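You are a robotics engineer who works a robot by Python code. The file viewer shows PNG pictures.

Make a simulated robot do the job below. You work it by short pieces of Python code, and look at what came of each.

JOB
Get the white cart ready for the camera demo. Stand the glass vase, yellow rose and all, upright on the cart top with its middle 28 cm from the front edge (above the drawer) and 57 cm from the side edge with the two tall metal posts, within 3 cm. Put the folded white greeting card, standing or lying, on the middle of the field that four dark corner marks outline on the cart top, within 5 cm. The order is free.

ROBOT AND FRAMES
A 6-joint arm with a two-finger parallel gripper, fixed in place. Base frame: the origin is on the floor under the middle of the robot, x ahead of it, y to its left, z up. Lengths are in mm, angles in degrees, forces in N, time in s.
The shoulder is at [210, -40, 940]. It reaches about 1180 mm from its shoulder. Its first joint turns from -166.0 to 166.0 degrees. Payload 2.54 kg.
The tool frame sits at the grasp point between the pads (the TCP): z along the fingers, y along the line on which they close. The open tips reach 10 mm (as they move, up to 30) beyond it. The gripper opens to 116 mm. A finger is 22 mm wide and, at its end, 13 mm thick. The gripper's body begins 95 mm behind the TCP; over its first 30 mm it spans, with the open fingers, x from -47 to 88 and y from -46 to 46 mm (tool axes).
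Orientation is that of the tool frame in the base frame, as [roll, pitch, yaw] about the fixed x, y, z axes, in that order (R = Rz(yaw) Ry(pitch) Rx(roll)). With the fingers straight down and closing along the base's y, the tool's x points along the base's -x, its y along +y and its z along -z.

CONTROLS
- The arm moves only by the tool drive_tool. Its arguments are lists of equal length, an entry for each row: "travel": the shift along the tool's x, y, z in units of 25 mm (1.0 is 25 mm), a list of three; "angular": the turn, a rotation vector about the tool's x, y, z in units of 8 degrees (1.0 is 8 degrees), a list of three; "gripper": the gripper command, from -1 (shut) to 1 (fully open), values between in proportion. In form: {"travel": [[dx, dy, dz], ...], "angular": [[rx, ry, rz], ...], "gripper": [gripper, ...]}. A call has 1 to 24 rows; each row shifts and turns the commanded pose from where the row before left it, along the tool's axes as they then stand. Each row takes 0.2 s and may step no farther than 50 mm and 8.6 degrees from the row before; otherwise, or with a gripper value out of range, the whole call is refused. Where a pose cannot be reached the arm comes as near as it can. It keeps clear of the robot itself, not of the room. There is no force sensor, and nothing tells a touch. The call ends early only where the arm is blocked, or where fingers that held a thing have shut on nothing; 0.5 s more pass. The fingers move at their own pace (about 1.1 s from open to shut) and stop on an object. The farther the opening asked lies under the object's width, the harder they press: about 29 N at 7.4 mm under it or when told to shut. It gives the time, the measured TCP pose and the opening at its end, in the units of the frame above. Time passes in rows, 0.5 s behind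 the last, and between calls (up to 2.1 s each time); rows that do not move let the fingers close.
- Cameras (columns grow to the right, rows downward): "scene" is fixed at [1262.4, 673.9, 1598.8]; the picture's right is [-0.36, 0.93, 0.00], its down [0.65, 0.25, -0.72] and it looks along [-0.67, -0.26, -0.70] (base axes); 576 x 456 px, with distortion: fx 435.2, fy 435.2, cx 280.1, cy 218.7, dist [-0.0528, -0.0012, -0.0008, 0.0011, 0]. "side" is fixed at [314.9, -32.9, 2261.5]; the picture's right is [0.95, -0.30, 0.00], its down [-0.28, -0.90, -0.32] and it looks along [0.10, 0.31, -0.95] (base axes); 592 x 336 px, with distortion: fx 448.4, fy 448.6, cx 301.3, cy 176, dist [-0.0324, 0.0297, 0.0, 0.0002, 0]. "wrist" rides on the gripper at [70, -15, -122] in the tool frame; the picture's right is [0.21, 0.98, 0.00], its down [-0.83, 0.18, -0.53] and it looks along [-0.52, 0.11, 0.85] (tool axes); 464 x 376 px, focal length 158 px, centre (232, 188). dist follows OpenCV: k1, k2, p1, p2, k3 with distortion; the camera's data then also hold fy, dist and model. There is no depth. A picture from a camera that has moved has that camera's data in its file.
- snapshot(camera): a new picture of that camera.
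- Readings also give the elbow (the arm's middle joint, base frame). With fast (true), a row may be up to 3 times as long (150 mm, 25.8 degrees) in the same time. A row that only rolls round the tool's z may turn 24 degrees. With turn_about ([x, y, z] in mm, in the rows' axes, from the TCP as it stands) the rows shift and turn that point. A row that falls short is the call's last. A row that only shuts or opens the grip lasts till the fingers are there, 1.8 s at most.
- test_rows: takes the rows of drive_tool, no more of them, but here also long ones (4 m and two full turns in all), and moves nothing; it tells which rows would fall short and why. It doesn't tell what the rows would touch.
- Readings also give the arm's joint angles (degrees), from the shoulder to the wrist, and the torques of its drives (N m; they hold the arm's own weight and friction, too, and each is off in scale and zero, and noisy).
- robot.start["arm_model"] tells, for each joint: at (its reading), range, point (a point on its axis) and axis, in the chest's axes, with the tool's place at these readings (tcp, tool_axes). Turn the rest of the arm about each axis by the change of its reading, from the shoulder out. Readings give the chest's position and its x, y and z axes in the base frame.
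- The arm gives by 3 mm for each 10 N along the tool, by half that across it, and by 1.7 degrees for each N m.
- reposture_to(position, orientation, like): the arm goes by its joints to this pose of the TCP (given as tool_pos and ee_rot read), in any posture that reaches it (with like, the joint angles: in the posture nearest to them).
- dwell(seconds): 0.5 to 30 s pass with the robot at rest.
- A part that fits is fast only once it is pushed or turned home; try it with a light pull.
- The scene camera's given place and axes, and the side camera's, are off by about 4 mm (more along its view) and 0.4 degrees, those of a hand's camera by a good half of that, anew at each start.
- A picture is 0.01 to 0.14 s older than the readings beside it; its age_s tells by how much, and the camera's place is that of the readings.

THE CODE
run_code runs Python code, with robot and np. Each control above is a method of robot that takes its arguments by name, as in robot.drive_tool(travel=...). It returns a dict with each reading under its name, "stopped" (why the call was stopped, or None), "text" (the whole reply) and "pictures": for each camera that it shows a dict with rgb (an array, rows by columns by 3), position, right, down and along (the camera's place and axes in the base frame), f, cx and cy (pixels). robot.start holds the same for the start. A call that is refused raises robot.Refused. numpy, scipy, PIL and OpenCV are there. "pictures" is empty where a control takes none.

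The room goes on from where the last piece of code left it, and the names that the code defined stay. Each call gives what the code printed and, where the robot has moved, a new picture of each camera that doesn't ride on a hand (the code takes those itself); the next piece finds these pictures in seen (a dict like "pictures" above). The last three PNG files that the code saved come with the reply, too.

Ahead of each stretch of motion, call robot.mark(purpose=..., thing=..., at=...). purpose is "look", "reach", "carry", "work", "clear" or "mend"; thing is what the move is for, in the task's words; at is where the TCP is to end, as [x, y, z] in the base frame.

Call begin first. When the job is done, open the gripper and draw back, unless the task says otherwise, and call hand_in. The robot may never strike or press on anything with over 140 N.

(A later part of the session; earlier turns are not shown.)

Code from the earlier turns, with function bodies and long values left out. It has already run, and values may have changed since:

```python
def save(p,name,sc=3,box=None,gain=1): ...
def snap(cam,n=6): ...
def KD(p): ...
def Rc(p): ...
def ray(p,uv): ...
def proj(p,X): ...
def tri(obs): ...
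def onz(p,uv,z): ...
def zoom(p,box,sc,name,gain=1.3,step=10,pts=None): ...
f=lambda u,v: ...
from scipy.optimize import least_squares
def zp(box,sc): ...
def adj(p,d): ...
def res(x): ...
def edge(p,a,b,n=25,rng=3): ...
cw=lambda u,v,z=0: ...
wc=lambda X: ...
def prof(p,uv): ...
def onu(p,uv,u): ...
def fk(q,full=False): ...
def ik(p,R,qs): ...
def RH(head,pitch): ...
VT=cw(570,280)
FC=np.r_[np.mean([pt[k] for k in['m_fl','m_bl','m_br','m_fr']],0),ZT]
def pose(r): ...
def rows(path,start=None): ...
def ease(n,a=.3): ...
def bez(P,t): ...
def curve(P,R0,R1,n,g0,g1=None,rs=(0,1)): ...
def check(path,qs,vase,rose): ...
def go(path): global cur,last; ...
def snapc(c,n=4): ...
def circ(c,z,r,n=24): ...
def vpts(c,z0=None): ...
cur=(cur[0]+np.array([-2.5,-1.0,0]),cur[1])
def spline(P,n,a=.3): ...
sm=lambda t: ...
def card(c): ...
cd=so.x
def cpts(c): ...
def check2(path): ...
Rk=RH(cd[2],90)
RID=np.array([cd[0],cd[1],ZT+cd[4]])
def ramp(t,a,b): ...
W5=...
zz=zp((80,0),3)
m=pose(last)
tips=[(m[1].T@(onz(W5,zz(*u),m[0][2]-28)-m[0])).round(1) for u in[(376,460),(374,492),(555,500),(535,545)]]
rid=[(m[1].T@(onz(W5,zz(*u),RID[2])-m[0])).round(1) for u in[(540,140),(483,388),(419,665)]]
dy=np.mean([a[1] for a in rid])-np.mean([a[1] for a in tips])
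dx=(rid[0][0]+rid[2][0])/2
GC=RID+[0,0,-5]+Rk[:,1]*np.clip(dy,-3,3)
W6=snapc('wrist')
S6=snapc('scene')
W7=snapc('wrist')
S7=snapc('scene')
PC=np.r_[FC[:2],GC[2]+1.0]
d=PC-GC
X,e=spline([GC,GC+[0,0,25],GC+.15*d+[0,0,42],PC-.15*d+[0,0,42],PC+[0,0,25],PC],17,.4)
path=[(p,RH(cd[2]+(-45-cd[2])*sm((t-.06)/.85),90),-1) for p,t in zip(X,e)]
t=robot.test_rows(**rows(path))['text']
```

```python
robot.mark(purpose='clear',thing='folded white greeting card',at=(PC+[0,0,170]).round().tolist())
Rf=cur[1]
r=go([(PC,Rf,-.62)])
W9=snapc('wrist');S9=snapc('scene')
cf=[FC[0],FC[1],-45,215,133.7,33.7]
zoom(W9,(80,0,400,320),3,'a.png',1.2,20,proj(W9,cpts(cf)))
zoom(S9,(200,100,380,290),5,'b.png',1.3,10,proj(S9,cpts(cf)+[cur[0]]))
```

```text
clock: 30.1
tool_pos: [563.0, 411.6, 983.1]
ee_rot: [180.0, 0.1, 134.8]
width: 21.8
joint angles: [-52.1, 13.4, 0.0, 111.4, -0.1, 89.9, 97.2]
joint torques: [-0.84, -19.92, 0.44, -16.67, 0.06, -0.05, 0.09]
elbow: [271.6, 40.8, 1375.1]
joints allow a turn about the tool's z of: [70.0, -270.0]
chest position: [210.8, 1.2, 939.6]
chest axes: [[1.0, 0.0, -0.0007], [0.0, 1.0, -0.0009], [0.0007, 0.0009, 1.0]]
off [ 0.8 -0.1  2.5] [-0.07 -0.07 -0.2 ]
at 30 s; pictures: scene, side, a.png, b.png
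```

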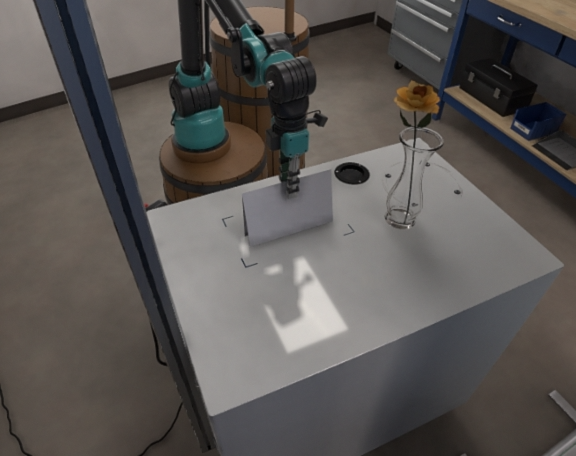

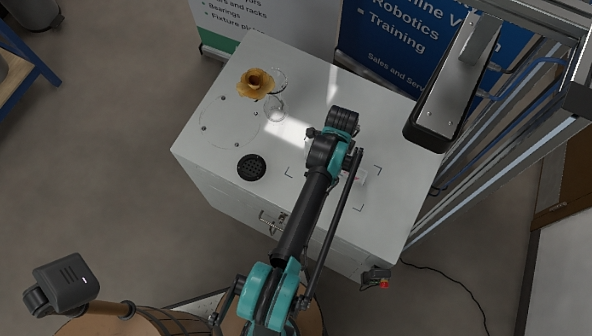

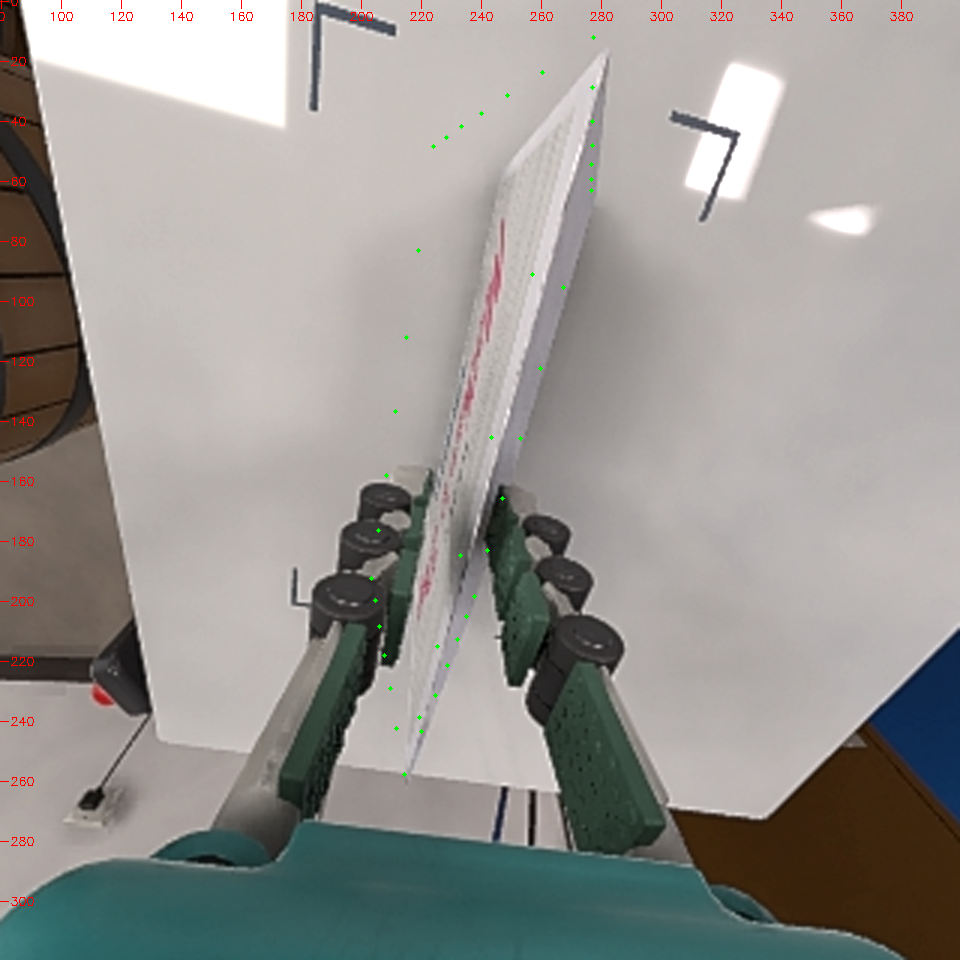

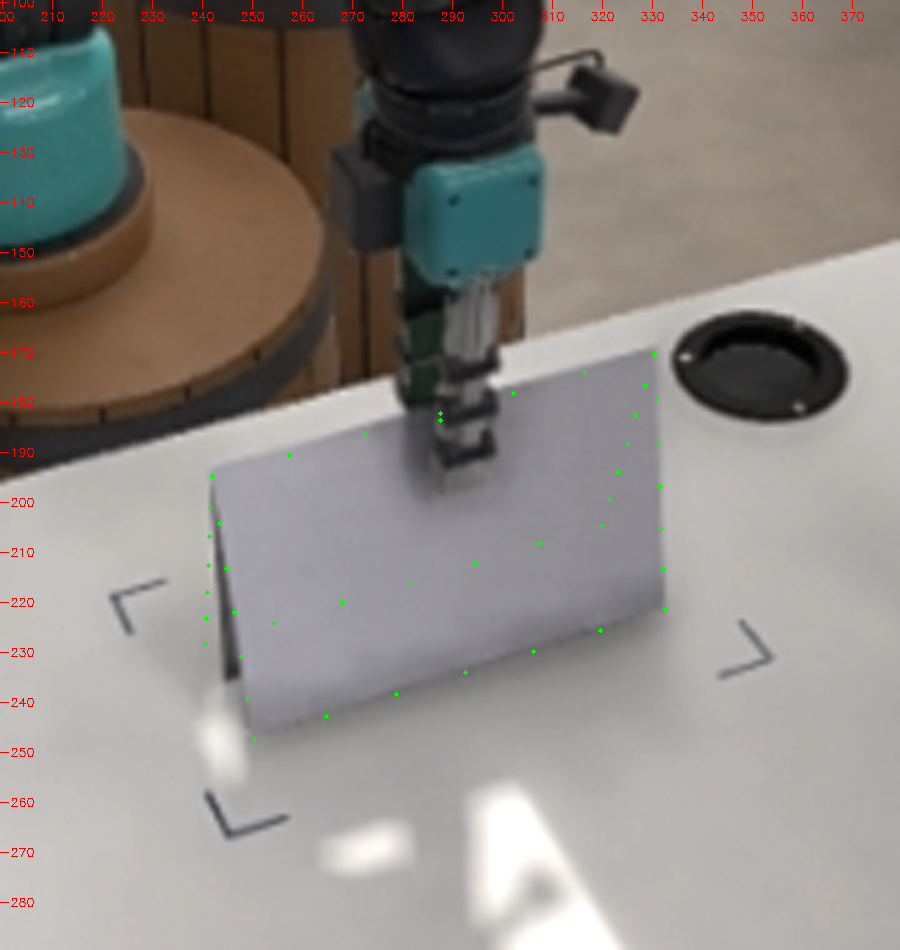

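```python
r=go([(PC,Rf,w_/58-1) for w_ in(26,30,34,38,43,49,56,64)])
W10=snapc('wrist');S10=snapc('scene')
zoom(W10,(80,0,400,320),3,'a.png',1.2,20,proj(W10,cpts(cf)))
zoom(S10,(200,100,380,290),5,'b.png',1.3,10,proj(S10,cpts(cf)+[cur[0]]))
```

```text
clock: 32.9
tool_pos: [563.2, 411.3, 982.9]
ee_rot: [-179.8, -0.2, 134.8]
width: 64.1
joint angles: [-51.8, 13.5, 0.0, 111.4, 0.3, 90.1, 97.0]
joint torques: [-0.55, -20.82, 0.5, -16.9, -0.02, 0.03, 0.13]
elbow: [271.8, 42.6, 1371.4]
joints allow a turn about the tool's z of: [70.0, -270.0]
chest position: [210.8, 1.2, 939.6]
chest axes: [[1.0, 0.0, -0.0007], [0.0, 1.0, -0.0009], [0.0007, 0.0009, 1.0]]
off [ 1.  -0.4  2.3] [ 0.    0.28 -0.2 ]
at 33 s; pictures: scene, side, a.png, b.png
```

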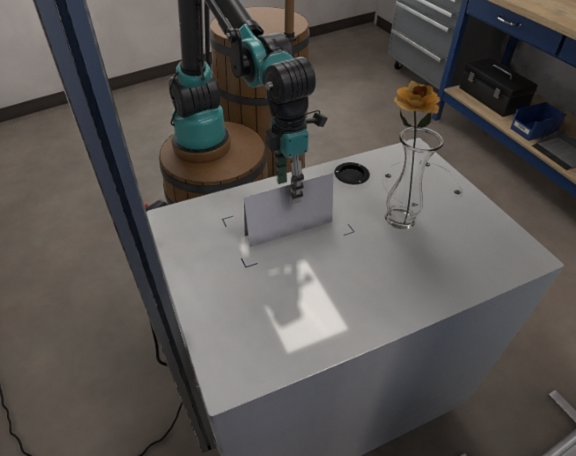

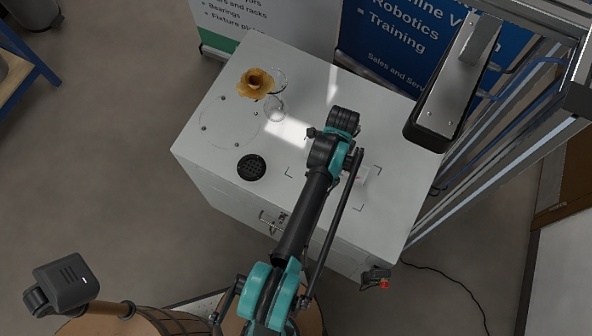

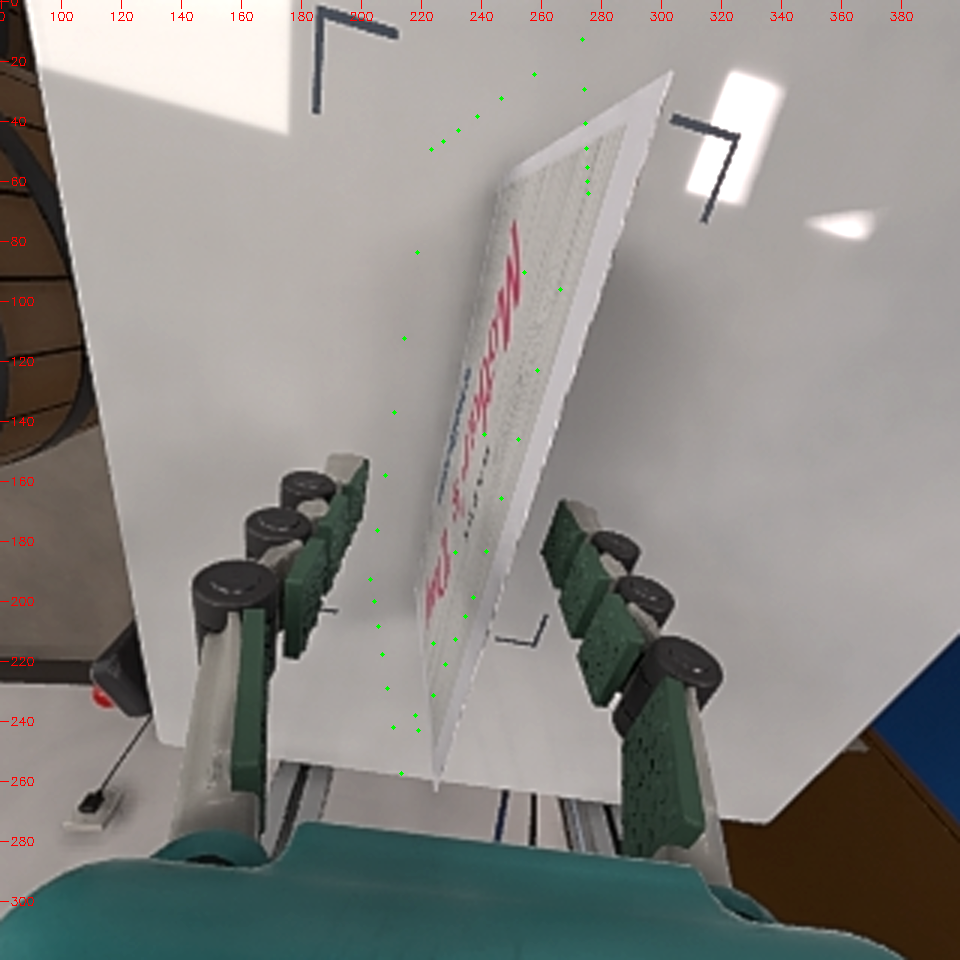

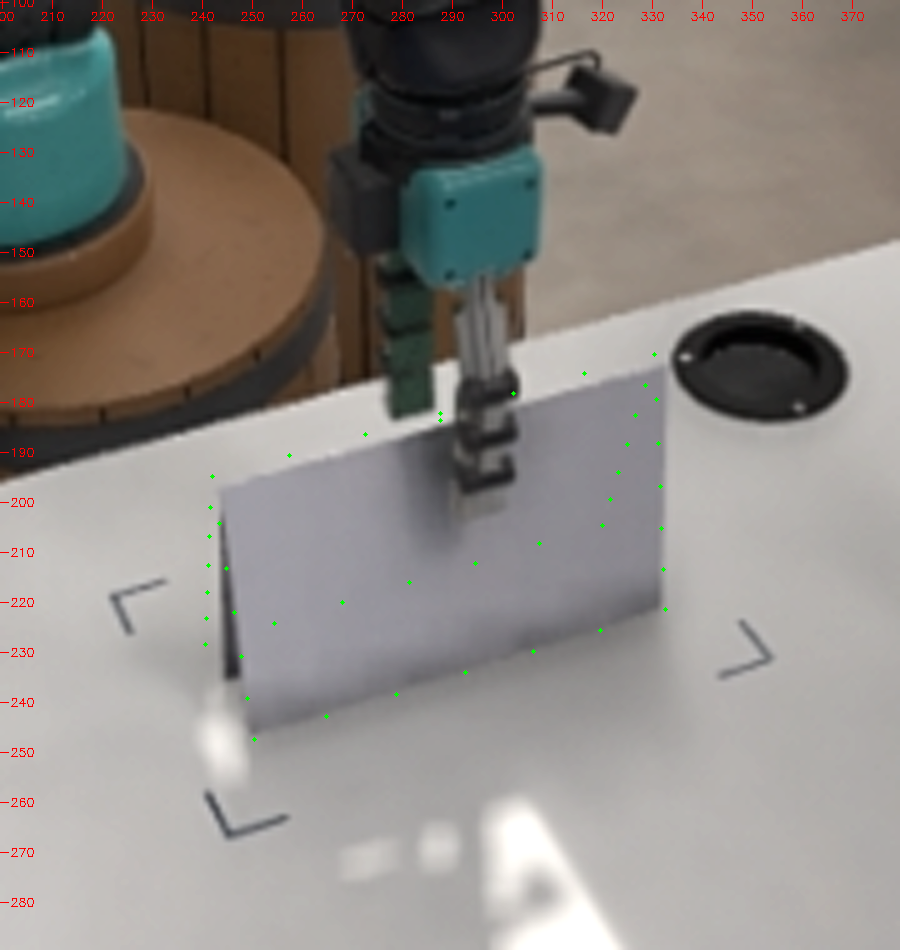

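```python
END=PC+[0,0,170]
r=go(curve([PC,END],Rf,Rf,10,.15,1))
W11=snapc('wrist');S11=snapc('scene');D11=snapc('side')
z5=zp((200,100),5)
ob=[(S11,'nt',z5(667,365)),(S11,'nl',z5(662,606)),(S11,'ft',z5(220,488)),(S11,'fr',z5(225,681)),(S11,'fl',z5(252,735)),(W10,'nt',zz(672,70)),(W10,'ft',zz(436,794)),(W10,'nr',zz(510,170))]
so=least_squares(lambda c:np.concatenate([proj(p,card(c)[k])[0]-uv for p,k,uv in ob]),cf);ce=so.x
print('card',ce.round(1),'off',np.linalg.norm(ce[:2]-FC[:2]).round(1))
rim=tri([(S11,zp((300,50),5)(606,447)),(D11,zp((210,50),7)(441,216))]);print('vase rim in cart frame',wc(rim[0]).round(1),rim[1])
zoom(W11,(0,0,464,376),2,'a.png',1.2,40,proj(W11,cpts(ce)+[FC]))
zoom(S11,(200,60,470,290),4,'b.png',1.3,20,proj(S11,cpts(ce)+vpts(VT)))
zoom(D11,(160,20,450,300),4,'c.png',1.3,20,proj(D11,vpts(VT)))
```

```text
clock: 35.3
tool_pos: [563.2, 411.7, 1152.4]
ee_rot: [-180.0, 0.1, 134.8]
width: 113.9
joint angles: [-52.0, 9.9, 0.0, 87.1, -0.1, 89.9, 97.3]
joint torques: [-0.3, -19.0, 0.79, -17.87, -0.09, 0.15, 0.07]
elbow: [258.9, 19.0, 1378.9]
joints allow a turn about the tool's z of: [70.0, -270.0]
chest position: [210.8, 1.2, 939.6]
chest axes: [[1.0, 0.0, -0.0007], [0.0, 1.0, -0.0009], [0.0007, 0.0009, 1.0]]
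off [ 1.  -0.   1.8] [-0.07 -0.07 -0.2 ]
card [573.9 421.4 -45.4 214.5 139.   17.1] off 15.1
vase rim in cart frame [572.4 281.4 234.3] [[-0.3, 0.1], [-0.1, -0.2]]
at 35 s; pictures: scene, side, a.png, b.png, c.png
```

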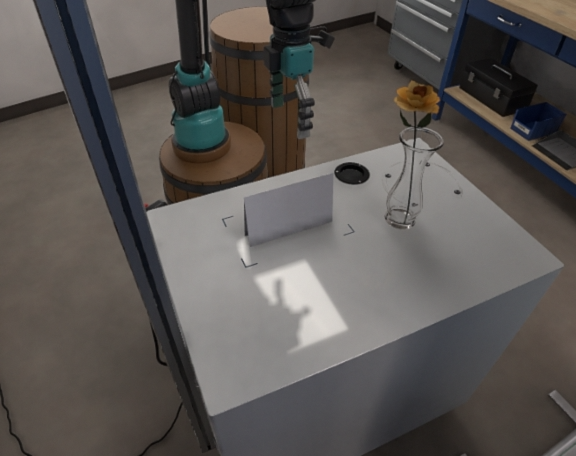

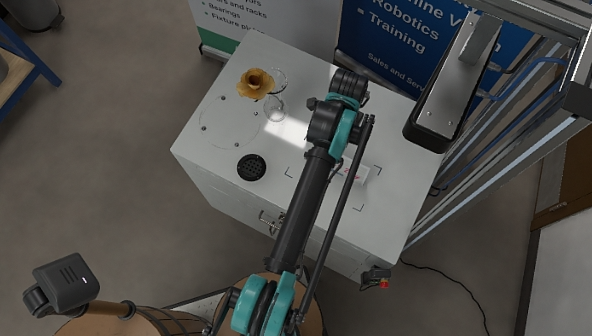

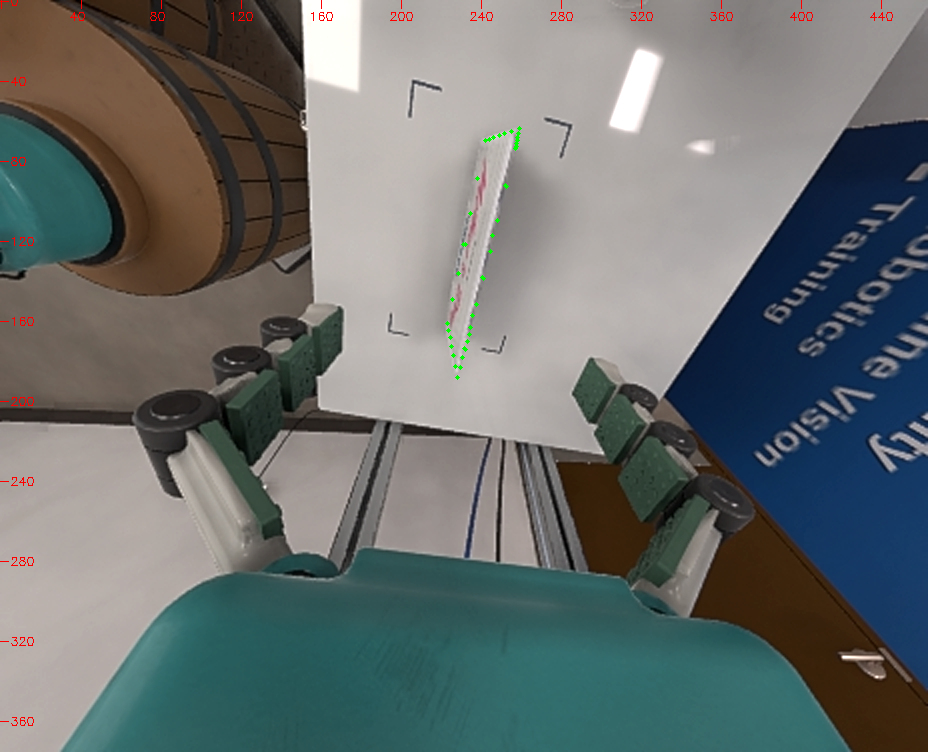

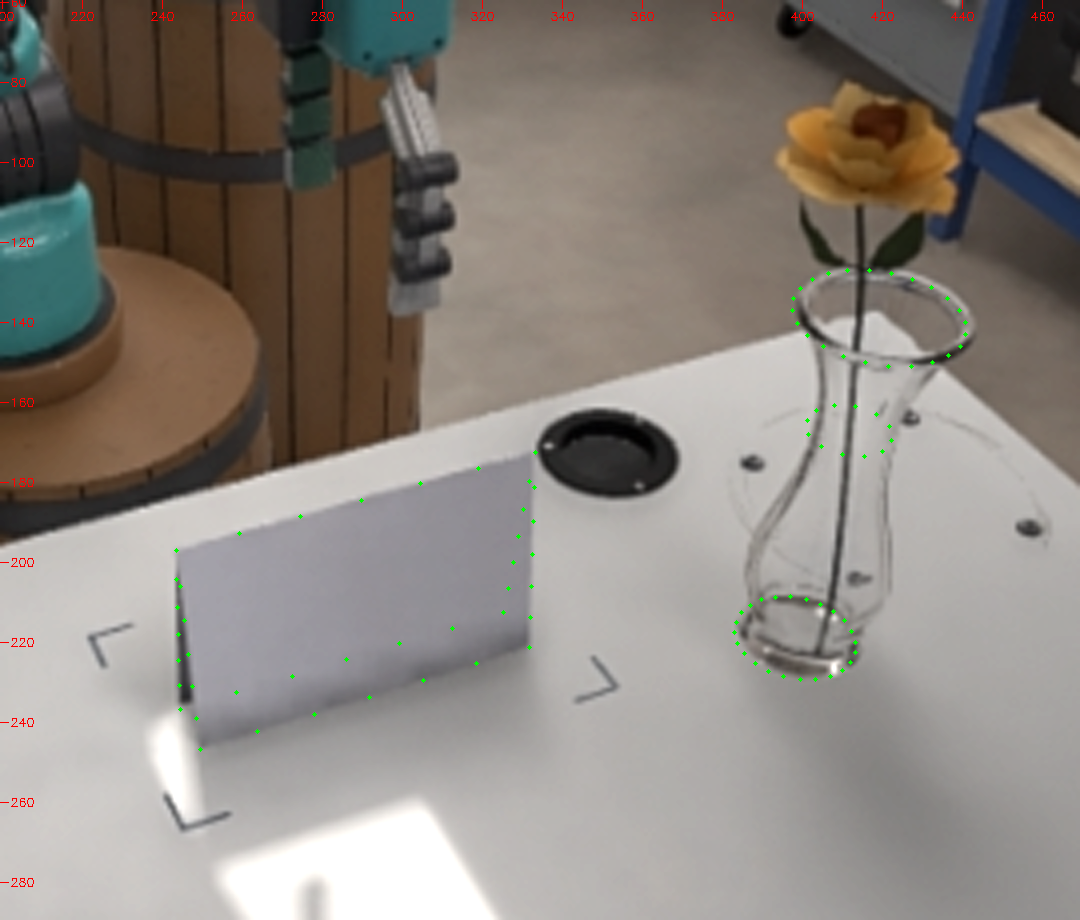

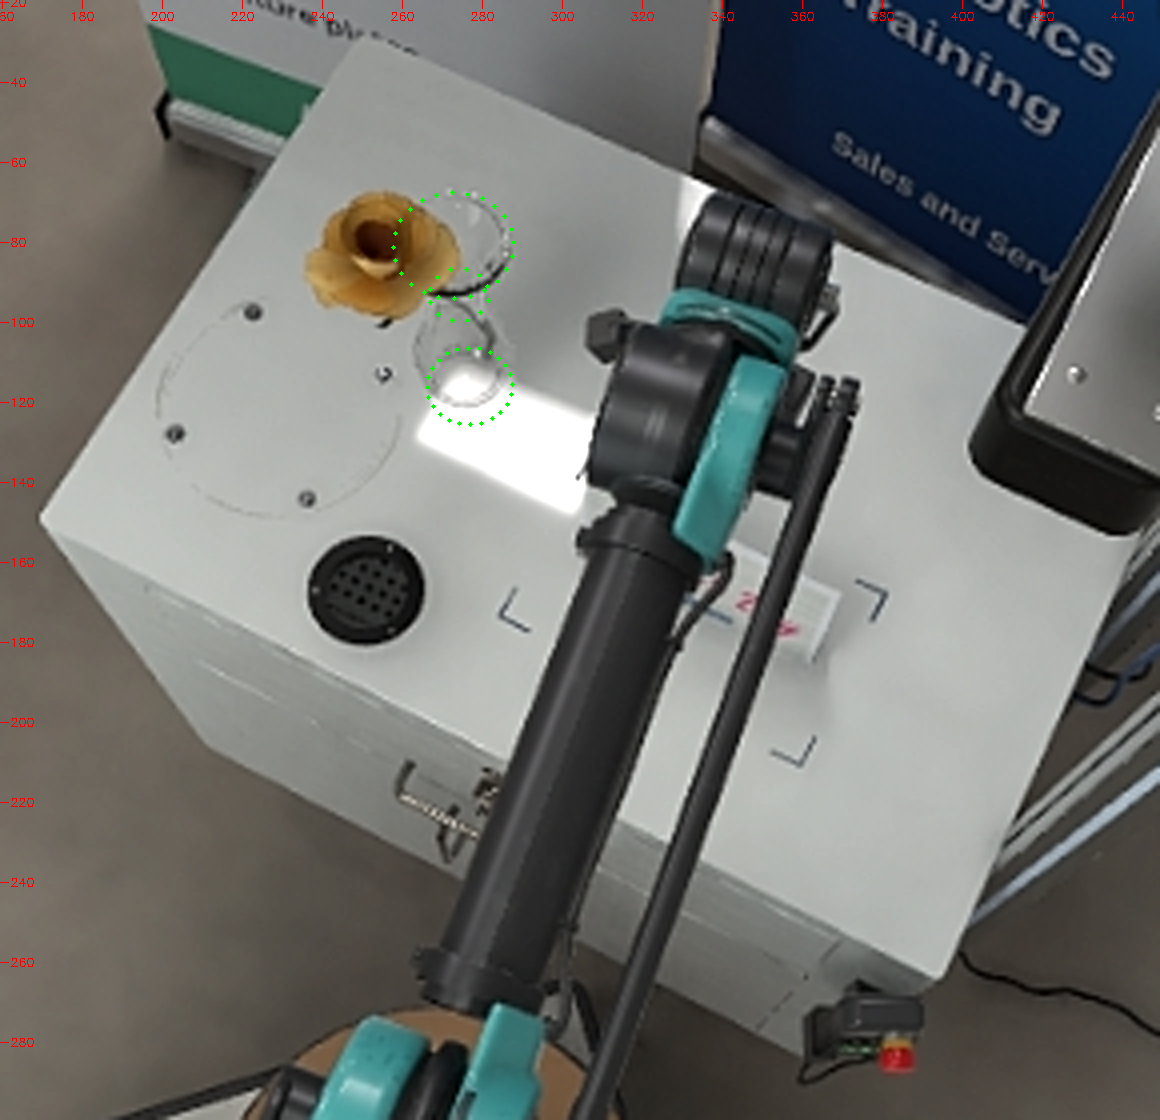

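Request:
hand_in()

```text
Handed in.
```

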